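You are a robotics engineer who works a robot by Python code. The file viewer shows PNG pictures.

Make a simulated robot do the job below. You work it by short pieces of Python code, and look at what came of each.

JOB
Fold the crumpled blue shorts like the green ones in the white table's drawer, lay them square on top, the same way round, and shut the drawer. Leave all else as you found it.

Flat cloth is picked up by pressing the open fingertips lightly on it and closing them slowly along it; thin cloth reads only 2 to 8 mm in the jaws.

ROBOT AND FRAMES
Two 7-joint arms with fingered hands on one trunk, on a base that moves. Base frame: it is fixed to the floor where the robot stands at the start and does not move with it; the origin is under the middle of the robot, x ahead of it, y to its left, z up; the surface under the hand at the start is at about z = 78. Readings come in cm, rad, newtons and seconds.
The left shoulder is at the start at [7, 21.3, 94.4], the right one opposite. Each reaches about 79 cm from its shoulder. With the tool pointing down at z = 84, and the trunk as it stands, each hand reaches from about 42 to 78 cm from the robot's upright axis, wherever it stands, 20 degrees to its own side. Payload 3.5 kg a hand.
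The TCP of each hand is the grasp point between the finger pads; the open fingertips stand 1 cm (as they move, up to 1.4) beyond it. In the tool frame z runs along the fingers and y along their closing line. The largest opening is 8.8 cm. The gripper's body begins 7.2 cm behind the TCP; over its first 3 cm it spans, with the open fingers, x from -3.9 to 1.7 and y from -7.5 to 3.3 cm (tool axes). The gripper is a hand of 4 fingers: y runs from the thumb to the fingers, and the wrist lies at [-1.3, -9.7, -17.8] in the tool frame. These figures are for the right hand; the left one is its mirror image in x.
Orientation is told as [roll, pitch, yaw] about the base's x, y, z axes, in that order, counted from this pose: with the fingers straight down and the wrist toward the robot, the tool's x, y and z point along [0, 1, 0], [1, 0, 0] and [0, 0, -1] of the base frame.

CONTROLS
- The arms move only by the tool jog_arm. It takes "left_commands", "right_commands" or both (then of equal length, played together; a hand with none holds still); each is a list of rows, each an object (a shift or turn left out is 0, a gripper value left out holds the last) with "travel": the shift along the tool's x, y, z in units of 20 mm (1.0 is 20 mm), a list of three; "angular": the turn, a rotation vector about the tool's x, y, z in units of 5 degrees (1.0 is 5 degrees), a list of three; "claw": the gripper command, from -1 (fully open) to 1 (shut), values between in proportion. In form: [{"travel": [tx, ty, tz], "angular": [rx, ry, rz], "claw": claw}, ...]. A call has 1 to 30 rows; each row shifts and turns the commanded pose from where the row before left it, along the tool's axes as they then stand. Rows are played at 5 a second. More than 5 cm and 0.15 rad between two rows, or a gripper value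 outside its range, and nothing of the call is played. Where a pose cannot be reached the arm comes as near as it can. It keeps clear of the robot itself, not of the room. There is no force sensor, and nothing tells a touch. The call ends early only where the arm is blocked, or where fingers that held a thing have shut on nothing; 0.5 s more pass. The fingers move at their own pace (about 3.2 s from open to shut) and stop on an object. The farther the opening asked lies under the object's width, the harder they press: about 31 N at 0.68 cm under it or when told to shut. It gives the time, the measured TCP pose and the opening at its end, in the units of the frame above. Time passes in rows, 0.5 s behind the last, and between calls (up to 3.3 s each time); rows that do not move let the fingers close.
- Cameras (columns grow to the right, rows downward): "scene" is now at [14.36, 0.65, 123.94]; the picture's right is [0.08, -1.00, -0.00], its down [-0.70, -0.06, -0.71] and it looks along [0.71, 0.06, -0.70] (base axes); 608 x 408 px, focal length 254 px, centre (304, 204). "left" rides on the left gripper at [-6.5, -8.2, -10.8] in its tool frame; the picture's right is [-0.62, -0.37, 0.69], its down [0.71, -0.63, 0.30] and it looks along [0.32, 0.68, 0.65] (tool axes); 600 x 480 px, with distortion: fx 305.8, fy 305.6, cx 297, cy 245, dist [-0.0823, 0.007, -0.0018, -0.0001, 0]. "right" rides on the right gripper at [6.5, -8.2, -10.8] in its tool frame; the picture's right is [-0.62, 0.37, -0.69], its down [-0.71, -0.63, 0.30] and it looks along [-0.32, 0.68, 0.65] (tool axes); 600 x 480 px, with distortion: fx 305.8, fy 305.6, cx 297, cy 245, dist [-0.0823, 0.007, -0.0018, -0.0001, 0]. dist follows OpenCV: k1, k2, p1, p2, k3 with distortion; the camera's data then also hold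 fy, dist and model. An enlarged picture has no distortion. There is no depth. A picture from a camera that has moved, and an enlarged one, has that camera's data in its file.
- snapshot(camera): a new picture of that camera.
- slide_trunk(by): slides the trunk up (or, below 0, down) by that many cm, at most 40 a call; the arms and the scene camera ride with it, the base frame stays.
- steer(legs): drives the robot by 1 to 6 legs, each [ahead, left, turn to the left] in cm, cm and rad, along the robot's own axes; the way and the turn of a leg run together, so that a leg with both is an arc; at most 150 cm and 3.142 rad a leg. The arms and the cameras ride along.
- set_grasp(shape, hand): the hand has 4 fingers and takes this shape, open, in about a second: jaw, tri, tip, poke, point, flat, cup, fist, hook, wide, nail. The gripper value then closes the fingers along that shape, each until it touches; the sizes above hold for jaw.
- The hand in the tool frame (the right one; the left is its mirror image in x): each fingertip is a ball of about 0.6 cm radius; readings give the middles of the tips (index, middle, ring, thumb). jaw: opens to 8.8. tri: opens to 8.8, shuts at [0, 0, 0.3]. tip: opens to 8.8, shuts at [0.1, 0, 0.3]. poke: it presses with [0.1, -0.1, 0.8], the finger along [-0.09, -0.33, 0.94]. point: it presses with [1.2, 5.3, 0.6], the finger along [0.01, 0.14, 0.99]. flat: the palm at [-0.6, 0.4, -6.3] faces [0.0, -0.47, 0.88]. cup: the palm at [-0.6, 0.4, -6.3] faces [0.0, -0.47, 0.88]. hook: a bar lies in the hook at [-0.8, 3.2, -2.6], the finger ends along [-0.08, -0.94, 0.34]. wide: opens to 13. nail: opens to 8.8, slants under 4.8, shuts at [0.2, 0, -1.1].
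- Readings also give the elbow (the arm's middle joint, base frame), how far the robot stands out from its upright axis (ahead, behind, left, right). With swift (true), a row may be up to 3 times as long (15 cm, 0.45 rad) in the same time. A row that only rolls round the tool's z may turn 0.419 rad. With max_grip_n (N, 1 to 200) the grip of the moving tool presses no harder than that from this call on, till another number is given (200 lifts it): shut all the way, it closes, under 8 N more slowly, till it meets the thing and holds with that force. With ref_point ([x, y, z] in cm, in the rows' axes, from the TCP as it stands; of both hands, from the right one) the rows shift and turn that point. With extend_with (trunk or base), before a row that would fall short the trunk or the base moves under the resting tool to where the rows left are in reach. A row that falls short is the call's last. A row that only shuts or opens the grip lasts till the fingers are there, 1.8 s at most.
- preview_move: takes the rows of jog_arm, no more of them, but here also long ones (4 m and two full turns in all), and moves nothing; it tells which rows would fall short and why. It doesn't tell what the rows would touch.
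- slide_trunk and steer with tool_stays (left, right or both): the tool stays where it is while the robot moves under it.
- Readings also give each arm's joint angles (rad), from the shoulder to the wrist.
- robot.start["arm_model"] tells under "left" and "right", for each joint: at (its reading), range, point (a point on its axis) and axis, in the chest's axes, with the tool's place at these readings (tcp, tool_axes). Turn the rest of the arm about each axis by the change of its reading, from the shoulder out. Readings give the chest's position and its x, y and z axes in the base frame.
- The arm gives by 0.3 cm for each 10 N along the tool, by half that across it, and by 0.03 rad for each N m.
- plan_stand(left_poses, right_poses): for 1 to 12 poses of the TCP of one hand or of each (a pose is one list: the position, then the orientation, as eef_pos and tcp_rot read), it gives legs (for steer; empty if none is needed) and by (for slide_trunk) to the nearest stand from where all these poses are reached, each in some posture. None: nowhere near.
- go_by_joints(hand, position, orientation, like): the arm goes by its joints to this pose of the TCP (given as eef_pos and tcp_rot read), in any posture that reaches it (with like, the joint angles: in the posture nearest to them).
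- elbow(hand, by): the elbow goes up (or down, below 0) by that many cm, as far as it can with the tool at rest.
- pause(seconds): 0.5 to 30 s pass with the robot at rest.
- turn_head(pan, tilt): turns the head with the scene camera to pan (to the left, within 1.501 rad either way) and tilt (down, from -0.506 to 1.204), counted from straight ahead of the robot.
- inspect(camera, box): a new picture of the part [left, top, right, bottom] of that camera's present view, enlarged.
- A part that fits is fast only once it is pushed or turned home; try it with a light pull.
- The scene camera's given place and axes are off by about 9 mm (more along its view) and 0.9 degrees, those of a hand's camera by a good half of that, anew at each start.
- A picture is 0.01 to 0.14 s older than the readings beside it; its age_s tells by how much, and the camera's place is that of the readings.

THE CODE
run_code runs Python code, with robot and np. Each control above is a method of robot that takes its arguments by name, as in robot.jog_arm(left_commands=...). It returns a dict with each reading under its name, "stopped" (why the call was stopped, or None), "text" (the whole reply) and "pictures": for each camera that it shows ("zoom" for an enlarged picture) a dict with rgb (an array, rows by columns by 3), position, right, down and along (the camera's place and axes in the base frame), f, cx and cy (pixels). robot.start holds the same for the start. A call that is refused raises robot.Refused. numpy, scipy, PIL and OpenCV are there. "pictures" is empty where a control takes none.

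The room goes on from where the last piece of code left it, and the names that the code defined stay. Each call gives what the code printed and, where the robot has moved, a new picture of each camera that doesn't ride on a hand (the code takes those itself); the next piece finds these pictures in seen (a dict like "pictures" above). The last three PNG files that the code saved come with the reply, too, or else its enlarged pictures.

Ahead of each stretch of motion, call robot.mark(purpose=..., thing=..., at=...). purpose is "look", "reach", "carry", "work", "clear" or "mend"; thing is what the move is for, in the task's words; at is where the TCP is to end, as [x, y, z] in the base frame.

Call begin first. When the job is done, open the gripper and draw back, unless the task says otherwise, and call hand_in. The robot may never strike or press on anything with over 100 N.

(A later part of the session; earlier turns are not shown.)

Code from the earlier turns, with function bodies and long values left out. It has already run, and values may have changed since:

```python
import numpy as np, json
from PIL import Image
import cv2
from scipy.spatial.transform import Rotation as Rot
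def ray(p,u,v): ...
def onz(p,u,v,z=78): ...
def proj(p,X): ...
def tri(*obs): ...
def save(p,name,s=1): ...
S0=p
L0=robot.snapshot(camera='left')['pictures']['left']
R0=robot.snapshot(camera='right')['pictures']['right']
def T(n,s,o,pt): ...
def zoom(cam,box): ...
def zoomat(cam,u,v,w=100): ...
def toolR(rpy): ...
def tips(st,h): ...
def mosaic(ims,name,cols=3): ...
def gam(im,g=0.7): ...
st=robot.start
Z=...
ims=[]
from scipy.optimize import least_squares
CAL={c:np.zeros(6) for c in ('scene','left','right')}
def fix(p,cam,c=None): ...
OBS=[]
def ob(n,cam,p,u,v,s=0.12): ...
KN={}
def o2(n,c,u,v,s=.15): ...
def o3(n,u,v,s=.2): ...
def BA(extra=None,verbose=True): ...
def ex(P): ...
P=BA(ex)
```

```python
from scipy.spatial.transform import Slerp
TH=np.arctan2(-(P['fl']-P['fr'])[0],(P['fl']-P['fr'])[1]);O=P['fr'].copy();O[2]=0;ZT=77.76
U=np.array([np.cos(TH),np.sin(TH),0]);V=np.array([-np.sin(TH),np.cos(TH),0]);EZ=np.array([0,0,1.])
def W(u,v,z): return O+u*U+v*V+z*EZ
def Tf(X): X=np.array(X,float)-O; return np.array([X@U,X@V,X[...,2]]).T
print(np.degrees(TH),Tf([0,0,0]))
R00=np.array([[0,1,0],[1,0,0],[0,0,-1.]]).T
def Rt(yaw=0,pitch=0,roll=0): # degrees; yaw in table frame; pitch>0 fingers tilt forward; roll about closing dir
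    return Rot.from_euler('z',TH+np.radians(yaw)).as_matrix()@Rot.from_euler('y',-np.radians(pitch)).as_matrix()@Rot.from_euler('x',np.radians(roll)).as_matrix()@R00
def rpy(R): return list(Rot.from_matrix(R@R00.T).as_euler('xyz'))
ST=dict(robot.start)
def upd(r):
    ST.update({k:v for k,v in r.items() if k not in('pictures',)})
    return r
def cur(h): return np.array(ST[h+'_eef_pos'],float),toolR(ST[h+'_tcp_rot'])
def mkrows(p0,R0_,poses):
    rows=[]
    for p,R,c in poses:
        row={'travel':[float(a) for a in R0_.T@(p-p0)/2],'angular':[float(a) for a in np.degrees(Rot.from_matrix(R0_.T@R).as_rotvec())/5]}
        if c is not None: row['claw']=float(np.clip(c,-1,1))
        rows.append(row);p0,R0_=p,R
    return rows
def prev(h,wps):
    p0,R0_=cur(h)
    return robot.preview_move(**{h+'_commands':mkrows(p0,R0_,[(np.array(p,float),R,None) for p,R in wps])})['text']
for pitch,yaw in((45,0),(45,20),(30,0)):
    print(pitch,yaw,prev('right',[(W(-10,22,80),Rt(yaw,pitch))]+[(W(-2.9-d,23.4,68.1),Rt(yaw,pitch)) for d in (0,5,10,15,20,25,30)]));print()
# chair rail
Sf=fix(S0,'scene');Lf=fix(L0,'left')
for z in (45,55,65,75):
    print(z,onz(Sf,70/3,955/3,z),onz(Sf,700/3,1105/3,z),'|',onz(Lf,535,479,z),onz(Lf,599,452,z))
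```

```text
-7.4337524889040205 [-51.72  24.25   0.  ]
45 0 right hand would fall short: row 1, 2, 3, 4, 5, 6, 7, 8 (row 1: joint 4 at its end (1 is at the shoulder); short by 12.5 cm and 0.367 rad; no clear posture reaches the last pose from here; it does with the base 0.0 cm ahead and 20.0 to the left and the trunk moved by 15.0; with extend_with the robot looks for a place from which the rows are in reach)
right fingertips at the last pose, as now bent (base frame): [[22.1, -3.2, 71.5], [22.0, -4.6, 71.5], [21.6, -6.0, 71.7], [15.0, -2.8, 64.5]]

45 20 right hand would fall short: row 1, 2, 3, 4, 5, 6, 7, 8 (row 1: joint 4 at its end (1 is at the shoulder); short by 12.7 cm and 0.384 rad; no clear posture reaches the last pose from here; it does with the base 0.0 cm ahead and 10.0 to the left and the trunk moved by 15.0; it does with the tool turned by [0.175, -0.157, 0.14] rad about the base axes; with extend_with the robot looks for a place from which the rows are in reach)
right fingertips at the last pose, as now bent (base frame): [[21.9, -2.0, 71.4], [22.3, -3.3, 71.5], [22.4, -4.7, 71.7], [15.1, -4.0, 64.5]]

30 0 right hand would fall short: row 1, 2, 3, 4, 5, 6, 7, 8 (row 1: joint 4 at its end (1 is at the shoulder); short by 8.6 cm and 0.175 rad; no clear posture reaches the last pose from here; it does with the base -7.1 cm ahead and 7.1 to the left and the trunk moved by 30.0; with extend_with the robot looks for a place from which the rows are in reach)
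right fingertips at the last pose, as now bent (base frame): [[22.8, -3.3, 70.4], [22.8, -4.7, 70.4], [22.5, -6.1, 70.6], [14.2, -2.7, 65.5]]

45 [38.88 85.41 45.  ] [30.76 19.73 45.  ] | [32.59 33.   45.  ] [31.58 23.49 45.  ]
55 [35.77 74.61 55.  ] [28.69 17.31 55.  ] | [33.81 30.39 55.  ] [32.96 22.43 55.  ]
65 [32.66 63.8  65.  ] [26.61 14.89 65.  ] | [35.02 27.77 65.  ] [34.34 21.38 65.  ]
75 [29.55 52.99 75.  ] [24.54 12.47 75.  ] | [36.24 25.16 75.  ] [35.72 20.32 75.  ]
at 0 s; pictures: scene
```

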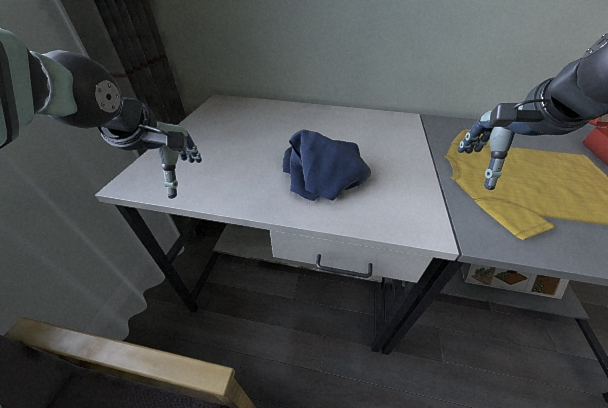

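```python
AM=robot.start['arm_model']
def FK(h,q,full=False):
    m=AM[h];R=np.eye(3);t=np.zeros(3);pts=[];axs=[]
    for i in range(7):
        a=np.array(m['axis'][i]);a=a/np.linalg.norm(a);p=np.array(m['point'][i])
        pts.append(R@p+t);axs.append(R@a)
        Ri=Rot.from_rotvec(a*(q[i]-m['at'][i])).as_matrix()
        t=R@(p-Ri@p)+t;R=R@Ri
    pos=R@np.array(m['tcp'])+t;Ro=R@np.array(m['tool_axes']).T
    return (pos,Ro,np.array(pts),np.array(axs)) if full else (pos,Ro)
def IK(h,pos,R,q0,iters=60,m=0.03):
    q=np.array(q0,float);rg=np.array(AM[h]['range']);lo,hi=rg[:,0]+m,rg[:,1]-m;q=np.clip(q,lo,hi)
    for k in range(iters):
        p,Ro,pts,axs=FK(h,q,True)
        e=np.r_[pos-p,20*Rot.from_matrix(R@Ro.T).as_rotvec()]
        if np.linalg.norm(e)<0.05: break
        J=np.vstack([np.cross(axs,p-pts).T,20*axs.T]);free=np.ones(7,bool)
        for _ in range(3):
            Jf=J*free;dq=Jf.T@np.linalg.solve(Jf@Jf.T+4*np.eye(6),e)
            bad=((q<=lo+1e-6)&(dq<0))|((q>=hi-1e-6)&(dq>0))
            if not bad.any():break
            free&=~bad
        dq*=min(1,0.4/np.abs(dq).max()) if np.abs(dq).max()>0 else 1
        q=np.clip(q+dq,lo,hi)
    return q,np.linalg.norm(e)
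def tochest(p,R,base=(0,0,0),dz=0):
    Rb=Rot.from_euler('z',base[2]).as_matrix()
    return Rb.T@(np.array(p)-[base[0],base[1],94.37+dz]),Rb.T@R
def reach(h,p,R,base=(0,0,0),dz=0,q0=None):
    pc,Rc=tochest(p,R,base,dz)
    return IK(h,pc,Rc,ST[h+'_joint angles'] if q0 is None else q0)
for dz in (0,10,20,30):
  for pitch,yaw in((45,0),(45,20),(30,0),(30,20),(60,20)):
    q=ST['right_joint angles'];out=[]
    for d in (0,5,10,15,20,25,30):
        q,e=reach('right',W(-2.9-d,23.4,68.1),Rt(yaw,pitch),dz=dz,q0=q);out.append(round(e,1))
        if d==0:q1=q
    print(dz,pitch,yaw,out,q1)
```

```text
0 45 0 [np.float64(5.1), np.float64(7.4), np.float64(9.6), np.float64(11.7), np.float64(13.9), np.float64(16.3), np.float64(18.6)] [ 1.97 -0.37  0.52  2.05  1.44  0.9   1.25]
0 45 20 [np.float64(0.0), np.float64(0.0), np.float64(1.0), np.float64(3.7), np.float64(6.9), np.float64(9.9), np.float64(12.7)] [1.79 0.15 0.6  2.18 0.76 1.71 0.11]
0 30 0 [np.float64(0.7), np.float64(2.9), np.float64(5.0), np.float64(7.1), np.float64(9.5), np.float64(12.0), np.float64(14.4)] [ 2.   -0.37  0.6   2.09  1.44  0.78  1.24]
0 30 20 [np.float64(0.0), np.float64(0.0), np.float64(0.4), np.float64(2.4), np.float64(5.0), np.float64(7.8), np.float64(10.4)] [ 1.99  0.2   0.59  2.23  0.48  1.29 -0.15]
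0 60 20 [np.float64(0.4), np.float64(2.8), np.float64(5.2), np.float64(7.6), np.float64(10.3), np.float64(13.1), np.float64(16.0)] [ 1.78 -0.2   0.17  2.08  0.    1.98 -0.12]
10 45 0 [np.float64(0.0), np.float64(0.6), np.float64(3.3), np.float64(5.8), np.float64(8.4), np.float64(10.9), np.float64(13.2)] [ 1.13  0.25  1.12  1.74  1.05  1.94 -0.02]
10 45 20 [np.float64(0.0), np.float64(0.0), np.float64(1.0), np.float64(3.4), np.float64(5.8), np.float64(8.2), np.float64(10.5)] [ 1.55 -0.08  0.35  1.87  0.6   1.73  0.22]
10 30 0 [np.float64(1.0), np.float64(3.5), np.float64(5.9), np.float64(8.3), np.float64(10.7), np.float64(13.0), np.float64(15.4)] [ 1.63 -0.37  0.46  1.79  1.44  0.94  1.18]
10 30 20 [np.float64(0.0), np.float64(0.0), np.float64(0.0), np.float64(0.0), np.float64(1.7), np.float64(4.1), np.float64(6.4)] [ 1.76 -0.09  0.27  1.99  0.11  1.38 -0.15]
10 60 20 [np.float64(0.0), np.float64(2.7), np.float64(5.3), np.float64(7.8), np.float64(10.1), np.float64(12.5), np.float64(14.8)] [ 1.42 -0.19  0.14  1.71  0.18  1.98  0.01]
20 45 0 [np.float64(0.0), np.float64(0.0), np.float64(0.8), np.float64(3.3), np.float64(5.9), np.float64(8.2), np.float64(10.3)] [ 1.07 -0.02  0.71  1.32  0.81  1.74  0.15]
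20 45 20 [np.float64(0.0), np.float64(0.0), np.float64(0.0), np.float64(1.6), np.float64(3.9), np.float64(6.1), np.float64(8.1)] [ 1.25 -0.22  0.12  1.46  0.38  1.64  0.19]
20 30 0 [np.float64(0.0), np.float64(0.0), np.float64(0.0), np.float64(0.0), np.float64(2.0), np.float64(4.2), np.float64(6.4)] [ 1.2  -0.    0.77  1.45  1.05  1.45  0.32]
20 30 20 [np.float64(0.0), np.float64(0.0), np.float64(0.0), np.float64(0.0), np.float64(0.0), np.float64(2.0), np.float64(4.0)] [ 1.43 -0.15  0.11  1.63 -0.12  1.36 -0.27]
20 60 20 [np.float64(0.0), np.float64(0.1), np.float64(2.9), np.float64(5.5), np.float64(7.9), np.float64(10.1), np.float64(12.0)] [ 1.04 -0.2   0.12  1.18  0.51  1.84  0.3 ]
30 45 0 [np.float64(0.0), np.float64(0.0), np.float64(0.0), np.float64(0.0), np.float64(0.0), np.float64(1.6), np.float64(1.0)] [ 0.71 -0.26  0.3   0.59  0.53  1.36  0.14]
30 45 20 [np.float64(0.0), np.float64(0.0), np.float64(0.0), np.float64(0.0), np.float64(0.0), np.float64(0.9), np.float64(2.4)] [ 0.84 -0.23 -0.09  0.83  0.14  1.4   0.06]
30 30 0 [np.float64(0.0), np.float64(0.0), np.float64(0.0), np.float64(0.0), np.float64(0.0), np.float64(0.0), np.float64(1.0)] [ 0.97 -0.19  0.42  0.97  0.59  1.22  0.15]
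30 30 20 [np.float64(0.0), np.float64(0.0), np.float64(0.0), np.float64(0.0), np.float64(0.0), np.float64(0.0), np.float64(0.0)] [ 1.05 -0.11  0.08  1.11 -0.27  1.2  -0.43]
30 60 20 [np.float64(1.0), np.float64(0.0), np.float64(0.0), np.float64(0.0), np.float64(0.0), np.float64(0.0), np.float64(0.0)] [ 0.48 -0.16 -0.17  0.2  -0.    1.36 -0.06]
at 0 s; pictures: none, as the robot has not moved
```

```python
robot.mark(purpose='look',thing='the floor and chair beside the base, before backing with the drawer',at=list(ST['right_eef_pos']))
r=upd(robot.turn_head(pan=1.45,tilt=1.2))
print(r['text'])
S1=robot.snapshot(camera='scene')['pictures']['scene']
Image.fromarray(cv2.resize(gam(S1['rgb'],.55),None,fx=2.5,fy=2.5,interpolation=cv2.INTER_CUBIC)).save('s.png')
```

```text
clock: 1.9
left_eef_pos: [48.23, 23.61, 95.69]
left_tcp_rot: [0.0, 0.003, -0.007]
left_opening: 8.78
left_shape: jaw
left_fingertips: [[-0.5, 4.91, 0.09], [0.93, 5.01, 0.28], [2.32, 5.0, -0.03], [0.02, -5.09, 0.04]]
left_joint angles: [2.969, -0.347, -0.559, 1.963, -0.698, -0.417, 0.131]
left_elbow: [14.3, 12.7, 121.81]
right_eef_pos: [50.42, -25.14, 99.07]
right_tcp_rot: [0.002, 0.009, -0.002]
right_opening: 8.78
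right_shape: jaw
right_fingertips: [[0.52, 4.9, 0.2], [-0.93, 4.98, 0.37], [-2.27, 5.03, 0.01], [-0.02, -4.97, 0.08]]
right_joint angles: [2.726, 0.702, 0.948, 1.691, 1.253, -0.353, -0.646]
right_elbow: [18.2, -38.59, 115.69]
trunk travel left (down, up): [-50.7, 33.3]
robot x, y, heading: [0.12, 0.17, -0.001]
stands out: [57.0, 26.0, 30.0, 46.0]
chest position: [0.24, -0.06, 94.37]
chest axes: [[1.0, 0.0, -0.0024], [0.0, 1.0, 0.0007], [0.0024, -0.0007, 1.0]]
head pan, tilt: [1.449, 1.201]
at 2 s; pictures: scene, s.png
```

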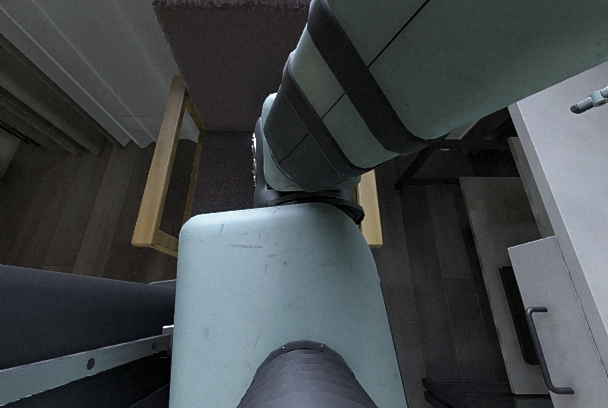

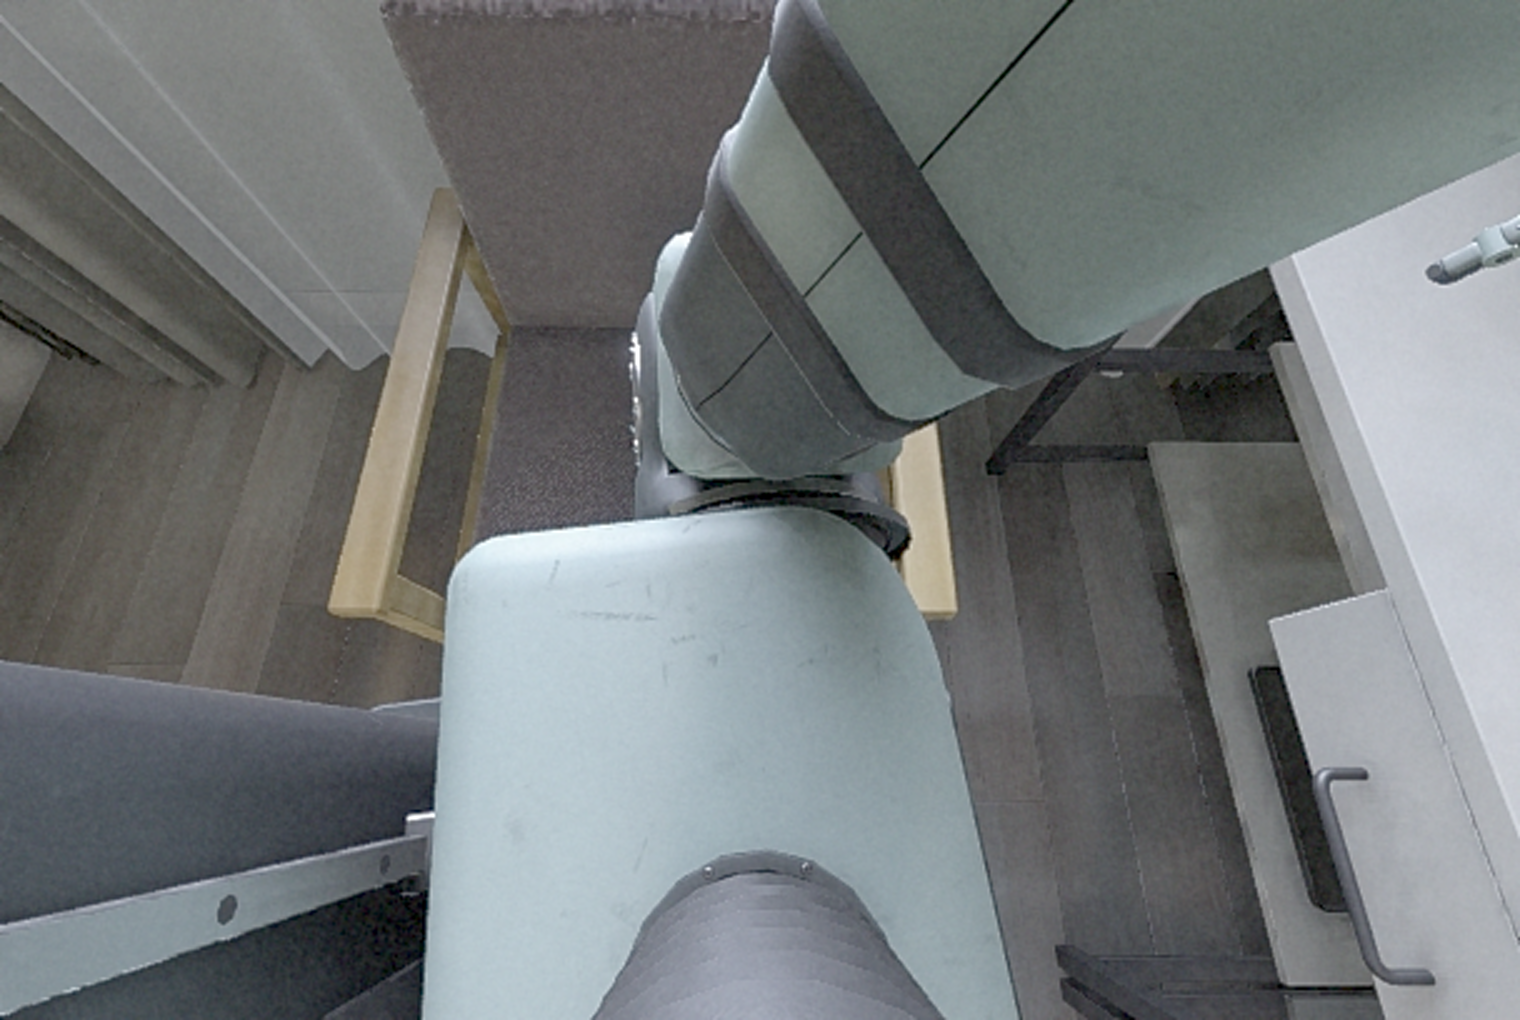

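```python
print({k:v for k,v in S1.items() if k!='rgb'})
def o25(n,u,v,s=.15): ob(n,'scene',S1,u/2.5-.3,v/2.5-.3,s)
o25('dTL',1386,590);o25('dBL',1269,622);o25('hbR',1432,977,.3);o25('hcR',1379,972,.3);o25('hbL',1366,773,.3);o25('hcL',1322,776,.3)
o3('hbL',958,765,.3);o3('hcL',955,800,.3)
o25('arm',957,612,.3);o3('arm',701,1106,.3)
o25('left3',1438,271,.3)
P=BA(ex)
for n in P:
    if n not in KN: print(n,P[n],Tf(P[n]))
S1f=fix(S1,'scene');za=P['arm'][2]
for u,v in ((329,610),(380,612),(957,612),(435,188),(940,425)): print(onz(S1f,u/2.5,v/2.5,za))
print('chest front',[onz(S1f,u/2.5,v/2.5,100) for u,v in ((950,700),(1018,1010),(440,700))])
print('floor',[onz(S1f,u/2.5,v/2.5,0) for u,v in ((0,660),(370,708),(0,450),(995,470),(1060,948))])
print('base?',[onz(S1f,u/2.5,v/2.5,25) for u,v in ((372,708),(440,698))])
```

```text
{'position': array([  6.02,   5.92, 120.7 ]), 'right': array([ 0.99, -0.12, -0.  ]), 'down': array([-0.11, -0.93, -0.36]), 'along': array([ 0.04,  0.36, -0.93]), 'f': 254.1, 'cx': 304.0, 'cy': 204.0, 'age_s': 0.048}
  res bl left 1.8
  res dBL left 1.5
  res left3 scene 1.6
scene [-0.08  0.43  0.43] [ 0.22  0.97 -0.06]
left [ 0.38 -0.01  0.32] [-0.51 -0.31 -0.47]
right [-0.23 -0.07 -0.18] [0.18 0.08 0.41]
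arm [28.26 16.89 56.73] [-25.89  44.66  56.73]
bl [128.74  49.3   77.67] [69.56 89.79 77.67]
br [117.12 -39.82  77.67] [69.57 -0.09 77.67]
dBL [53.89 11.35 63.6 ] [ 0.24 42.47 63.6 ]
dBR [ 49.01 -26.65  63.59] [ 0.32  4.16 63.59]
dTL [53.91 11.42 74.85] [ 0.26 42.55 74.85]
dTR [ 48.99 -26.62  74.85] [ 0.3   4.19 74.85]
fl [59.77 58.31 77.68] [ 0.   89.8  77.68]
fr [ 48.16 -30.83  77.68] [ 0.02 -0.09 77.68]
ha [72.63 10.35 78.84] [18.96 43.91 78.84]
hb [65.23  7.4  78.62] [12.   40.03 78.62]
hbL [51.74 -1.1  68.97] [-0.28 29.85 68.97]
hbR [ 50.5  -14.14  68.27] [ 0.18 16.76 68.27]
hc [64.21  3.32 79.93] [11.52 35.84 79.93]
hcL [48.48 -0.93 68.74] [-3.52 29.6  68.74]
hcR [ 47.48 -13.41  67.95] [-2.91 17.09 67.95]
hd [62.29 -4.2  78.33] [10.59 28.15 78.33]
he [61.4   0.83 78.65] [ 9.06 33.02 78.65]
s1 [ 53.   -46.26  78.15] [  6.82 -14.76  78.15]
s2 [ 57.74 -56.38  78.07] [ 12.83 -24.19  78.07]
top [75.78  8.71 87.08] [22.29 42.69 87.08]
[-34.26  24.85  56.73]
[-29.22  24.02  56.73]
[28.33 16.84 56.73]
[-27.06  81.04  56.73]
[31.55 38.09 56.73]
chest front [array([ 12.16,   6.59, 100.  ]), array([ 12.1 ,  -1.26, 100.  ]), array([ -3.22,   8.54, 100.  ])]
floor [array([-128.32,   39.92,    0.  ]), array([-60.87,  22.89,   0.  ]), array([-141.16,   84.67,    0.  ]), array([63.53, 55.22,  0.  ]), array([ 51.8 , -28.63,   0.  ])]
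base? [array([-46.69,  19.27,  25.  ]), array([-37.23,  19.46,  25.  ])]
at 2 s; pictures: none, as the robot has not moved
```

```python
robot.mark(purpose='look',thing='the floor at the right of the base, before stepping there',at=list(ST['right_eef_pos']))
r=upd(robot.turn_head(pan=-1.1,tilt=1.1))
S2=robot.snapshot(camera='scene')['pictures']['scene']
Image.fromarray(cv2.resize(gam(S2['rgb'],.55),None,fx=2.5,fy=2.5,interpolation=cv2.INTER_CUBIC)).save('s.png')
```

```text
at 5 s; pictures: scene, s.png
```

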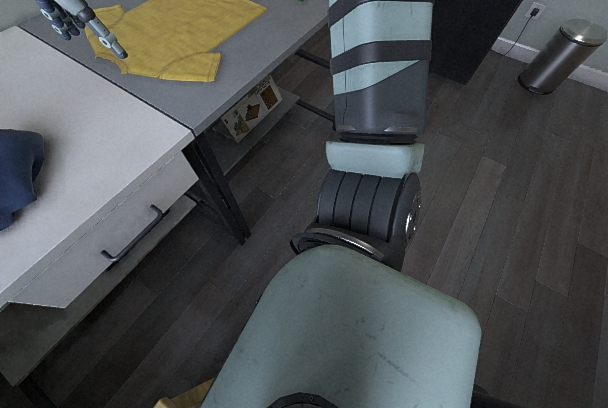

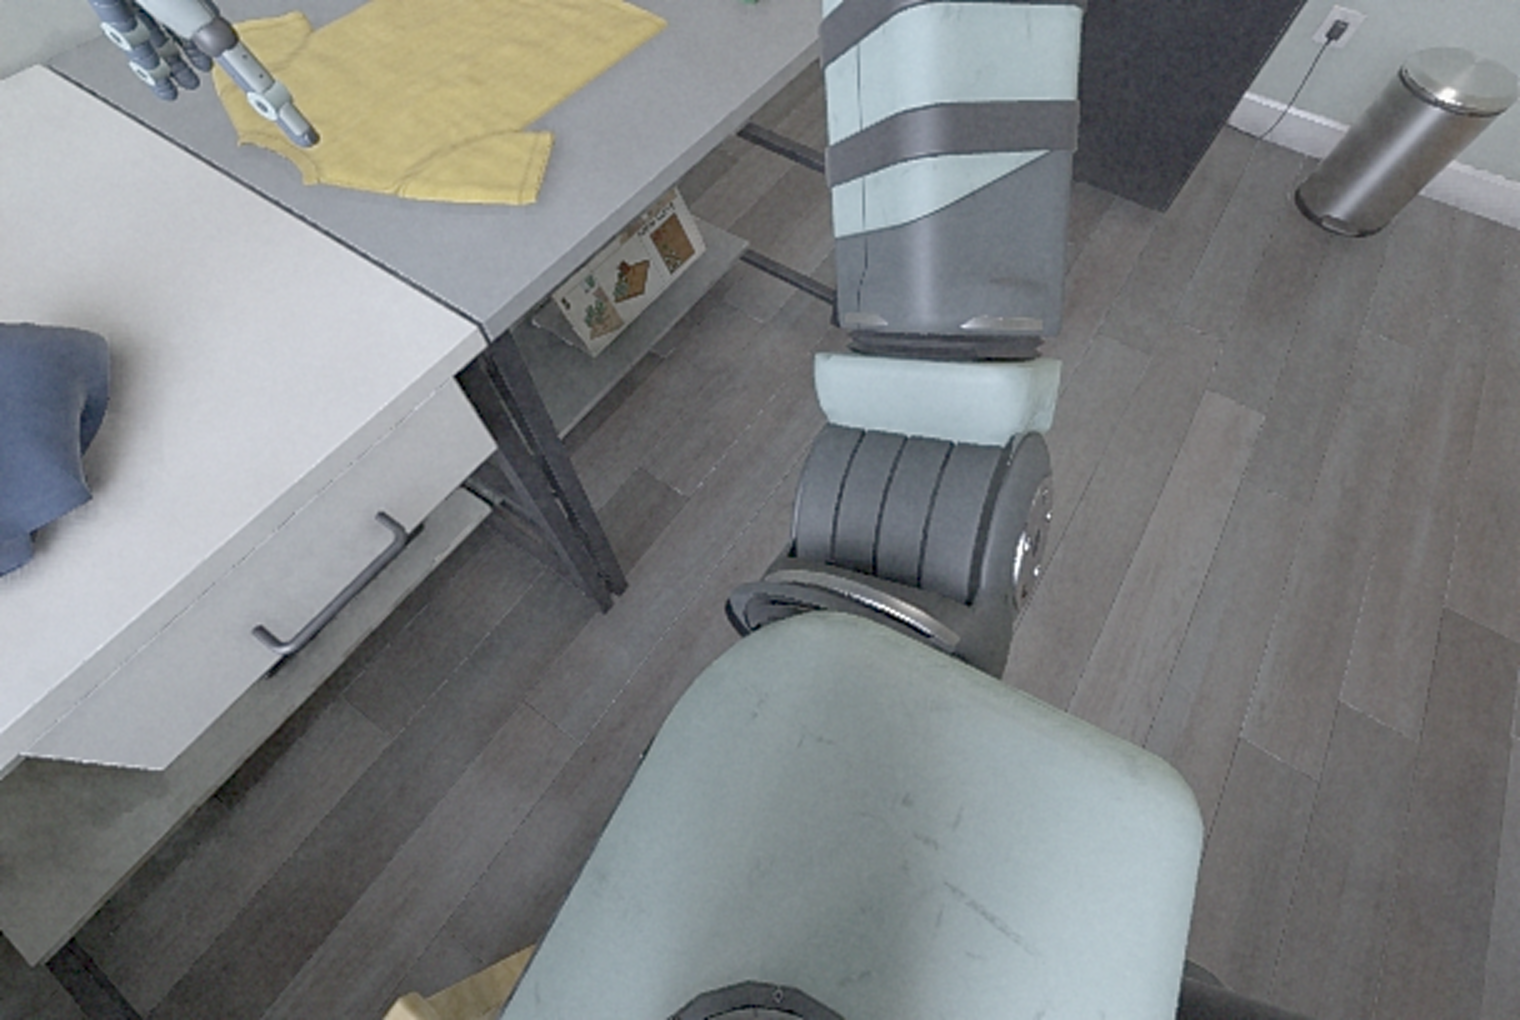

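```python
def o26(n,u,v,s=.15): ob(n,'scene',S2,u/2.5-.3,v/2.5-.3,s)
o26('dTL',22,754);o26('dBL',162,769);o26('dTR',455,377);o26('dBR',498,447);o26('fr',477,325);o26('br',42,65)
o26('hbR',381,516,.3);o26('hcR',404,539,.3);o26('hbL',257,631,.3);o26('hcL',286,652,.3);o26('s1',535,205,.2);o26('s2',551,133,.2);o26('hd',92,496,.2)
P=BA(ex)
for n in P:
    if n not in KN: print(n,P[n],Tf(P[n]))
def stand(u,v,th=0): p=W(u,v,0); return (p[0],p[1],TH+np.radians(th))
for bu in(-52,-58):
 for dz in (15,25,30):
  for pitch,yaw in((40,0),(30,0),(35,-10)):
    q=[1.3,0,-.5,1.5,-.5,1.2,0];out=[]
    for d in (0,10,15,20,25,30):
        q,e=reach('left',W(-3.0-d,25,68.4),Rt(yaw,pitch),stand(bu,17),dz=dz,q0=q);out.append(round(float(e),1))
        if d==0:q1=q
    print(bu,dz,pitch,yaw,out,q1,q)
```

```text
res bl left 1.7
scene [-0.07  0.51  0.36] [ 0.25  0.9  -0.15]
left [ 0.4  -0.04  0.34] [-0.69 -0.39 -0.5 ]
right [-0.21 -0.05 -0.17] [0.27 0.07 0.36]
arm [28.09 16.81 57.06] [-26.04  44.56  57.06]
bl [128.61  49.51  77.7 ] [69.4  89.98 77.7 ]
br [117.16 -39.72  77.7 ] [69.6   0.02 77.7 ]
dBL [53.95 11.4  63.42] [ 0.3  42.53 63.42]
dBR [ 49.05 -26.73  63.41] [ 0.38  4.09 63.41]
dTL [53.96 11.47 74.74] [ 0.31 42.61 74.74]
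dTR [ 49.03 -26.71  74.74] [ 0.35  4.11 74.74]
fl [59.63 58.38 77.71] [-0.15 89.85 77.71]
fr [ 48.19 -30.87  77.71] [ 0.06 -0.12 77.71]
ha [72.66 10.45 78.78] [18.98 44.01 78.78]
hb [65.27  7.48 78.55] [12.03 40.11 78.55]
hbL [51.92 -1.11 68.59] [-0.09 29.87 68.59]
hbR [ 50.54 -14.14  68.11] [ 0.22 16.77 68.11]
hc [64.27  3.39 79.85] [11.57 35.92 79.85]
hcL [48.45 -0.91 68.63] [-3.56 29.62 68.63]
hcR [ 47.51 -13.4   67.73] [-2.88 17.11 67.73]
hd [62.37 -4.14 78.23] [10.66 28.22 78.23]
he [61.46  0.89 78.56] [ 9.11 33.08 78.56]
s1 [ 53.09 -46.35  78.03] [  6.92 -14.85  78.03]
s2 [ 57.74 -56.15  78.27] [ 12.8  -23.96  78.27]
top [75.78  8.82 87.04] [22.28 42.8  87.04]
-52 15 40 0 [0.0, 0.0, 2.5, 5.0, 7.5, 9.9] [ 1.42  0.02  0.37  1.73 -0.13  1.65 -0.5 ] [ 1.24 -0.14  0.23  2.24 -0.2   1.98 -0.4 ]
-52 15 30 0 [0.0, 0.0, 0.0, 2.3, 4.7, 7.0] [ 1.45  0.18  0.57  1.8   0.09  1.46 -0.51] [ 1.18  0.    0.38  2.28  0.    1.98 -0.38]
-52 15 35 -10 [0.0, 0.0, 0.2, 2.7, 5.1, 7.4] [ 1.55 -0.11  0.13  1.79 -0.29  1.48 -0.43] [ 1.23 -0.17  0.24  2.28  0.    1.98 -0.3 ]
-52 25 40 0 [0.0, 0.0, 0.0, 1.9, 4.2, 6.4] [ 1.11 -0.07  0.3   1.27 -0.01  1.51 -0.32] [ 0.83 -0.2   0.12  1.68 -0.22  1.98 -0.39]
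-52 25 30 0 [0.0, 0.0, 0.0, 0.0, 1.6, 3.7] [ 1.2  -0.01  0.41  1.39  0.1   1.35 -0.31] [ 0.84 -0.1   0.28  1.79  0.    1.98 -0.3 ]
-52 25 35 -10 [0.0, 0.0, 0.0, 0.0, 2.2, 4.3] [ 1.21 -0.14  0.08  1.36 -0.13  1.39 -0.27] [ 0.86 -0.24  0.07  1.76 -0.06  1.98 -0.26]
-52 30 40 0 [0.0, 0.0, 0.0, 0.0, 1.4, 3.4] [ 0.91 -0.12  0.25  0.93  0.01  1.38 -0.27] [ 0.54 -0.18  0.16  1.25 -0.    1.98 -0.24]
-52 30 30 0 [0.0, 0.0, 0.0, 0.0, 0.0, 1.2] [ 1.03 -0.08  0.34  1.1   0.09  1.25 -0.26] [ 0.66 -0.13  0.23  1.49  0.    1.98 -0.27]
-52 30 35 -10 [0.0, 0.0, 0.0, 0.0, 0.0, 1.8] [ 1.01 -0.15  0.04  1.06 -0.1   1.29 -0.23] [ 0.65 -0.22  0.03  1.44  0.    1.98 -0.21]
-58 15 40 0 [0.0, 0.0, 0.0, 2.0, 4.5, 6.9] [ 1.43  0.04  0.44  1.54  0.04  1.45 -0.4 ] [ 1.25 -0.04  0.34  2.18 -0.01  1.98 -0.36]
-58 15 30 0 [0.0, 0.0, 0.0, 0.0, 1.8, 4.2] [ 1.5   0.11  0.57  1.6   0.29  1.25 -0.3 ] [ 1.24  0.03  0.41  2.23  0.    1.98 -0.41]
-58 15 35 -10 [0.0, 0.0, 0.0, 0.0, 2.2, 4.6] [ 1.56 -0.07  0.17  1.6  -0.15  1.28 -0.34] [ 1.3  -0.16  0.24  2.22  0.    1.98 -0.28]
-58 25 40 0 [0.0, 0.0, 0.0, 0.0, 1.5, 3.8] [ 1.1  -0.09  0.31  1.04  0.05  1.3  -0.27] [ 0.88 -0.13  0.24  1.64  0.    1.98 -0.27]
-58 25 30 0 [0.0, 0.0, 0.0, 0.0, 0.0, 1.2] [ 1.21 -0.06  0.38  1.16  0.17  1.14 -0.23] [ 0.92 -0.08  0.31  1.76  0.    1.98 -0.32]
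-58 25 35 -10 [0.0, 0.0, 0.0, 0.0, 0.0, 1.8] [ 1.2  -0.14  0.08  1.14 -0.08  1.18 -0.21] [ 0.94 -0.21  0.1   1.74  0.    1.98 -0.22]
-58 30 40 0 [0.0, 0.0, 0.0, 0.0, 0.0, 1.0] [ 0.83 -0.15  0.24  0.59  0.04  1.12 -0.25] [ 0.66 -0.16  0.19  1.31 -0.    1.98 -0.25]
-58 30 30 0 [0.0, 0.0, 0.0, 0.0, 0.0, 0.0] [ 1.   -0.12  0.31  0.82  0.12  1.01 -0.22] [ 0.76 -0.08  0.33  1.5   0.17  1.92 -0.18]
-58 30 35 -10 [0.0, 0.0, 0.0, 0.0, 0.0, 0.0] [ 0.97 -0.15  0.03  0.77 -0.07  1.05 -0.19] [ 0.75 -0.22  0.02  1.46 -0.06  1.95 -0.24]
at 5 s; pictures: none, as the robot has not moved
```

```python
def legto(b):
    x,y,h=ST['robot x, y, heading'];d=Rot.from_euler('z',-h).as_matrix()[:2,:2]@(np.array(b[:2])-[x,y]);t=b[2]-h
    s=1 if abs(t)<1e-4 else (t/2)/np.sin(t/2)
    d=s*Rot.from_euler('z',-t/2).as_matrix()[:2,:2]@d
    return [float(d[0]),float(d[1]),float(t)]
def brief(r=None):
    for h in('left','right'):
        print(h,Tf(ST[h+'_eef_pos']),'rot',np.round(np.degrees(ST[h+'_tcp_rot'])-[0,0,np.degrees(TH)],1),'open',ST[h+'_opening'],'q',np.array(ST[h+'_joint angles']))
    b=ST['robot x, y, heading'];print('base',Tf([b[0],b[1],0])[:2],round(np.degrees(b[2]-TH),1),'chest z',ST['chest position'][2],'t',ST['clock'],'stopped',ST['stopped'])
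robot.mark(purpose='reach',thing='the drawer handle',at=list(W(-3.3,23.5,68.3)))
upd(robot.turn_head(pan=0,tilt=1.0))
upd(robot.steer(legs=[legto(stand(-60,17))]));brief()
upd(robot.slide_trunk(by=25,tool_stays='both'));brief()
print(ST['text'])
```

```text
left [-11.96  40.39  95.65] rot [ 0.   0.2 -0.2] open 8.78 q [ 2.97 -0.35 -0.56  1.96 -0.7  -0.41  0.13]
right [-9.65 -8.35 99.04] rot [0.1 0.5 0. ] open 8.78 q [ 2.73  0.7   0.95  1.69  1.25 -0.35 -0.65]
base [-60.04  16.67] 0.2 chest z 94.38 t 8.2 stopped None
left [-12.01  40.38  95.68] rot [ 0.   0.2 -0.2] open 8.78 q [ 2.97 -0.35 -0.56  1.96 -0.7  -0.42  0.13]
right [-9.7  -8.36 99.06] rot [0.1 0.5 0. ] open 8.78 q [ 2.73  0.7   0.95  1.69  1.25 -0.35 -0.65]
base [-60.04  16.66] 0.2 chest z 94.38 t 8.7 stopped None
clock: 8.7
left_eef_pos: [41.46, 10.86, 95.68]
left_tcp_rot: [0.0, 0.003, -0.134]
left_opening: 8.78
left_shape: jaw
left_fingertips: [[-0.5, 4.91, 0.09], [0.93, 5.01, 0.28], [2.32, 5.0, -0.03], [0.02, -5.09, 0.04]]
left_joint angles: [2.969, -0.347, -0.559, 1.963, -0.698, -0.417, 0.131]
left_elbow: [6.4, 4.42, 121.8]
left hand out of reach, approached as far as the arm can: row 1
right_eef_pos: [37.45, -37.77, 99.06]
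right_tcp_rot: [0.001, 0.009, -0.129]
right_opening: 8.78
right_shape: jaw
right_fingertips: [[0.52, 4.9, 0.2], [-0.93, 4.98, 0.37], [-2.27, 5.03, 0.01], [-0.02, -4.97, 0.08]]
right_joint angles: [2.726, 0.702, 0.948, 1.691, 1.253, -0.353, -0.646]
right_elbow: [3.8, -47.02, 115.7]
trunk travel left (down, up): [-50.7, 33.3]
robot x, y, heading: [-9.23, -6.45, -0.127]
stands out: [57.0, 26.0, 30.0, 46.0]
chest position: [-9.15, -6.5, 94.38]
chest axes: [[0.9919, -0.127, -0.0024], [0.127, 0.9919, 0.0007], [0.0023, -0.001, 1.0]]
head pan, tilt: [0.0, 1.0]
at 9 s; pictures: scene
```

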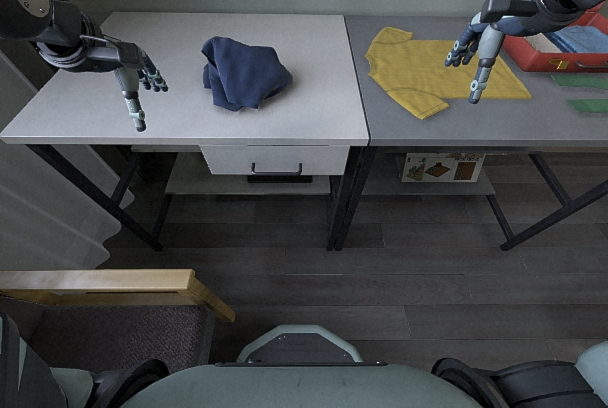

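```python
S3=seen['scene']
Z3a=zoom('scene',[180,120,380,200]);Z3b=zoom('scene',[190,25,310,120])
upd(robot.slide_trunk(by=25));brief()
S4=robot.snapshot(camera='scene')['pictures']['scene']
Z4a=zoom('scene',[190,150,370,230]);Z4b=zoom('scene',[200,70,310,150])
mosaic([gam(z['rgb']) for z in (Z3a,Z3b,Z4a,Z4b)],'m.png',2)
print(prev('left',[(W(-14,30,92),Rt(0,15)),(W(-7,23.5,75),Rt(0,35)),(W(-3.3,23.5,68.3),Rt(0,35)),(W(-15,23.5,68.3),Rt(0,35)),(W(-25,23.5,68.3),Rt(0,32)),(W(-30,23.5,68.3),Rt(0,30))]))
```

```text
left [-11.97  40.37 120.61] rot [ 0.   0.2 -0.2] open 8.78 q [ 2.97 -0.35 -0.56  1.97 -0.7  -0.41  0.13]
right [ -9.64  -8.41 123.99] rot [0.1 0.5 0. ] open 8.78 q [ 2.73  0.7   0.94  1.69  1.25 -0.35 -0.65]
base [-60.04  16.66] 0.2 chest z 119.33 t 12.2 stopped None
left hand would fall short: row 1, 2, 3, 4, 5, 6 (row 1: the arm would meet the robot's body; short by 30.5 cm and 0.262 rad; another posture of the arm reaches the last pose; with extend_with the robot looks for a place from which the rows are in reach)
left fingertips at the last pose, as now bent (base frame): [[25.6, -4.5, 70.7], [25.9, -3.2, 70.7], [25.9, -1.8, 70.9], [17.1, -2.9, 65.8]]
at 12 s; pictures: scene, m.png
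```

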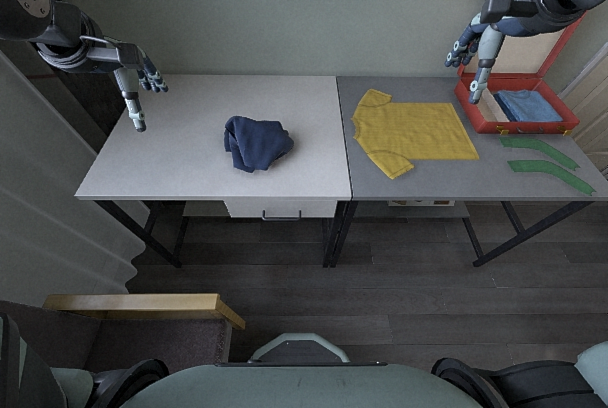

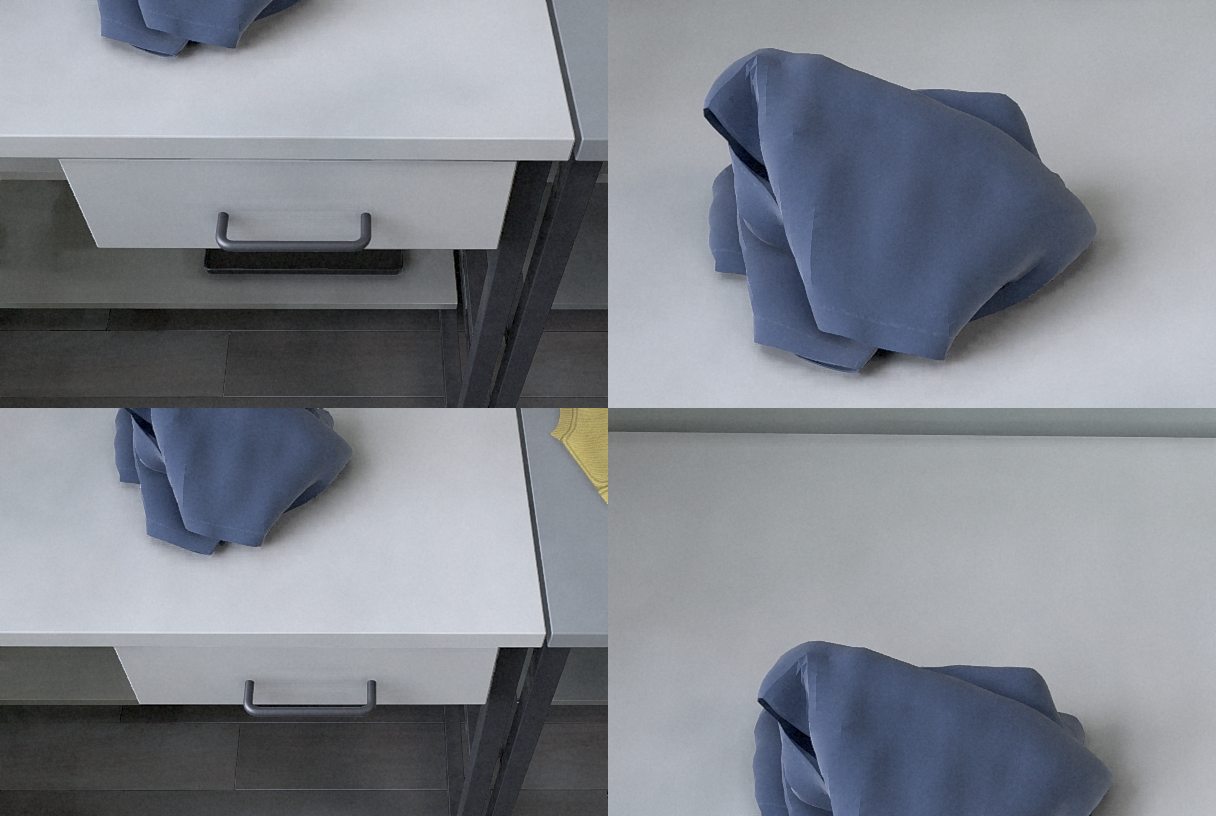

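```python
A,B=fix(Z3a,'scene'),fix(Z4a,'scene')
pairs={'fr':((573,139),(544,634-408)),'dTL':((59,159),(114,646-408)),'dBL':((98,247),(138,704-408)),'dTR':((517,161),(499,647-408)),'dBR':((498,249),(487,704-408)),
'hbL':((223,216),(249,684-408)),'hbR':((366,217),(372,684-408)),'hmid':((294,246),(310,710-408)),'ha':((101,36),(120,482-408)),'hb':((132,48),(148,536-408))}
for n,(a,b) in pairs.items():
    X,e=tri((A,*a),(B,*b));print(n,Tf(X),np.round(e,2))
def base(): return tuple(ST['robot x, y, heading'])
def dzt(): return ST['chest position'][2]-94.37
for q0 in ([1.5,0.3,-.3,1.6,0,1.0,0],[1.5,0.0,0.3,1.6,0,1.0,-.3],[1.3,0.6,1.0,1.6,0.5,1.0,-.3]):
    q,e=reach('left',W(-12,24,85),Rt(0,30),base(),dzt(),q0);print(q,e,FK('left',q,True)[2][3])
```

```text
fr [-0.36  0.08 78.04] [0.01 0.01]
dTL [ 0.1  42.39 74.98] [0.03 0.03]
dBL [ 0.07 42.53 63.5 ] [0.12 0.12]
dTR [-0.06  4.09 75.29] [0. 0.]
dBR [ 0.18  3.93 63.45] [0.01 0.01]
hbL [-0.44 29.67 68.64] [0.06 0.06]
hbR [-0.32 16.73 68.5 ] [0.01 0.01]
hmid [-2.93 23.22 67.5 ] [0.04 0.04]
ha [38.22 51.25 59.01] [0.65 0.65]
hb [14.87 40.03 74.73] [1.19 1.19]
[ 1.48  0.37  0.86  2.02  0.35  1.53 -0.56] 0.022477913907051318 [34.86 29.85 -4.26]
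[ 1.48  0.37  0.88  2.01  0.43  1.53 -0.51] 0.013445760673535973 [34.83 29.83 -4.46]
[ 1.46  0.37  0.91  2.01  0.51  1.54 -0.45] 0.018005378481356145 [34.77 29.84 -4.77]
at 12 s; pictures: none, as the robot has not moved
```

```python
robot.mark(purpose='reach',thing='the drawer handle',at=list(W(-3.0,24,67.7)))
pp=W(-10.2,24,80.2);Rg=Rt(0,30)
q,e=reach('left',pp,Rg,base(),dzt(),[1.45,0.25,0.7,1.9,0.2,1.4,-.5]);print(q,e)
upd(robot.go_by_joints(hand='left',position=[float(a) for a in pp],orientation=[float(a) for a in rpy(Rg)],like=[float(a) for a in q]));brief()
L1=robot.snapshot(camera='left')['pictures']['left']
def overlay(p,cam,pts,name,s=2,g=.7):
    im=cv2.resize(gam(p['rgb'],g),None,fx=s,fy=s,interpolation=cv2.INTER_CUBIC)
    if len(pts):
      for q in proj(fix(p,cam),pts):
        cv2.circle(im,(int((q[0]+.5)*s),int((q[1]+.5)*s)),3,(255,0,0),-1)
    if name: Image.fromarray(im).save(name)
    return im
_=overlay(L1,'left',[W(-3.2,v,68.1) for v in (18,23.3,28.6)]+[W(0,v,68.1) for v in (16.8,29.7)]+[W(0.1,4.1,74.9),W(0.1,4.1,63.45),W(0,0,77.8)],'l.png')
print(prev('left',[(W(-3.0,24,67.7),Rt(0,30)),(W(-15,24,67.7),Rt(0,30)),(W(-20,24,67.7),Rt(0,30)),(W(-25,24,67.7),Rt(0,30)),(W(-30,24,67.7),Rt(0,30)),(W(-34,24,67.7),Rt(0,22))]))
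```

```text
[ 1.47  0.22  0.67  1.82  0.2   1.45 -0.5 ] 0.007946092831517796
left [-10.21  23.96  80.25] rot [  0.1 -29.7  -0.3] open 8.78 q [ 1.48  0.22  0.66  1.84  0.19  1.46 -0.51]
right [ -9.64  -8.4  124.05] rot [0.1 0.5 0. ] open 8.78 q [ 2.73  0.7   0.95  1.7   1.25 -0.35 -0.64]
base [-60.04  16.66] 0.2 chest z 119.38 t 16.2 stopped None
every row is in reach
left fingertips at the last pose, as now bent (base frame): [[22.1, -3.7, 69.2], [22.4, -2.3, 69.2], [22.5, -0.9, 69.4], [13.1, -2.1, 65.6]]
at 16 s; pictures: scene, l.png
```

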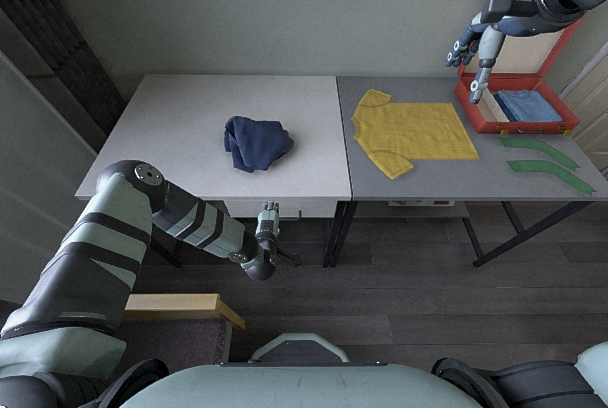

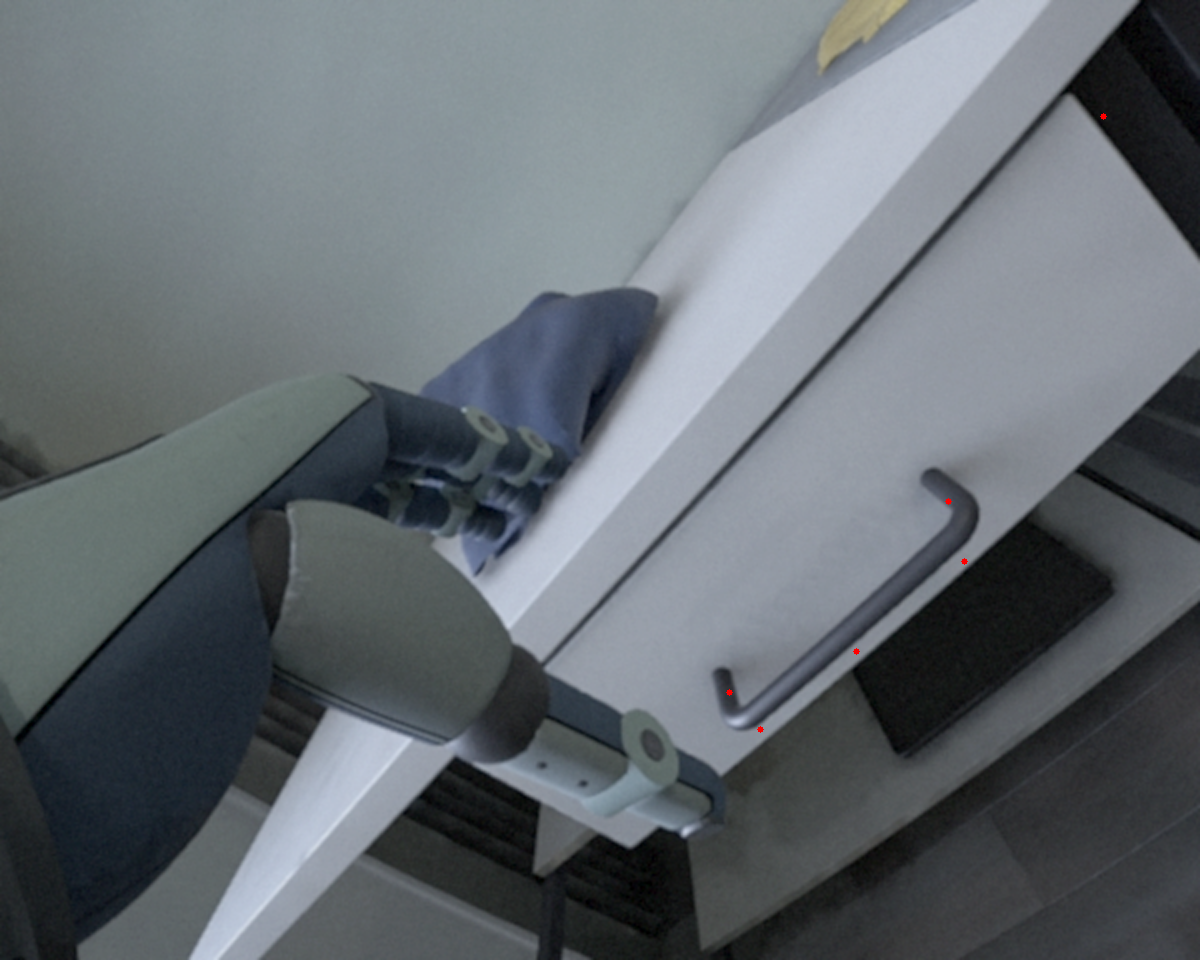

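```python
Lf=fix(L1,'left')
for n,pt in {'hbL':(721,675),'hbR':(932,478),'dTR':(1068,93),'dBL':(633,847)}.items():
    for Lx in (Lf,L1):
        X,e=tri((A,*pairs[n][0]),(B,*pairs[n][1]),(Lx,pt[0]/2-.25,pt[1]/2-.25));print(n,Tf(X),np.round(e,2))
def onu(p,u,v,uu):
    o,d=ray(p,u,v);return o+d*((uu-(o-O)@U)/(d@U))
for uu in(-3.6,-3.2,-2.8):
    print(uu,[Tf(onu(Lf,a/2,b/2,uu)) for a,b in((850,630),(920,568),(780,690))],Tf(onu(B,310,302,uu)))
print([Tf(onu(Lf,a/2,b/2,0)) for a,b in((1048,0),(511,630),(1068,93),(633,847),(721,675),(932,478))])
S5=seen['scene'];z=zoomat('scene',272,225,100)
_=overlay(z,'scene',tips(ST,'left'),'z.png')
```

```text
hbL [-0.62 29.4  69.19] [0.25 0.28 0.51]
hbL [-0.96 29.28 69.68] [0.32 0.3  0.56]
hbR [-1.71 16.69 70.49] [0.28 0.17 0.14]
hbR [-1.86 16.67 70.69] [0.31 0.2  0.18]
dTR [-0.77  4.5  76.41] [0.35 0.22 0.5 ]
dTR [-1.07  4.48 76.7 ] [0.31 0.15 0.3 ]
dBL [ 0.55 42.6  63.15] [0.11 0.34 0.44]
dBL [ 0.21 42.35 63.78] [0.25 0.39 0.62]
-3.6 [array([-3.6 , 22.65, 69.37]), array([-3.6 , 19.2 , 69.45]), array([-3.6 , 26.38, 69.31])] [-3.6  23.16 68.68]
-3.2 [array([-3.2 , 22.76, 69.04]), array([-3.2 , 19.24, 69.12]), array([-3.2 , 26.57, 68.97])] [-3.2  23.22 67.97]
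-2.8 [array([-2.8 , 22.87, 68.7 ]), array([-2.8 , 19.28, 68.78]), array([-2.8 , 26.76, 68.63])] [-2.8  23.28 67.26]
[array([-0.  ,  3.31, 79.  ]), array([ 0.  , 33.4 , 78.16]), array([ 0.  ,  4.59, 76.39]), array([ 0.  , 41.45, 64.11]), array([ 0.  , 29.21, 69.09]), array([-0.  , 16.56, 69.4 ])]
at 16 s; pictures: z.png
```

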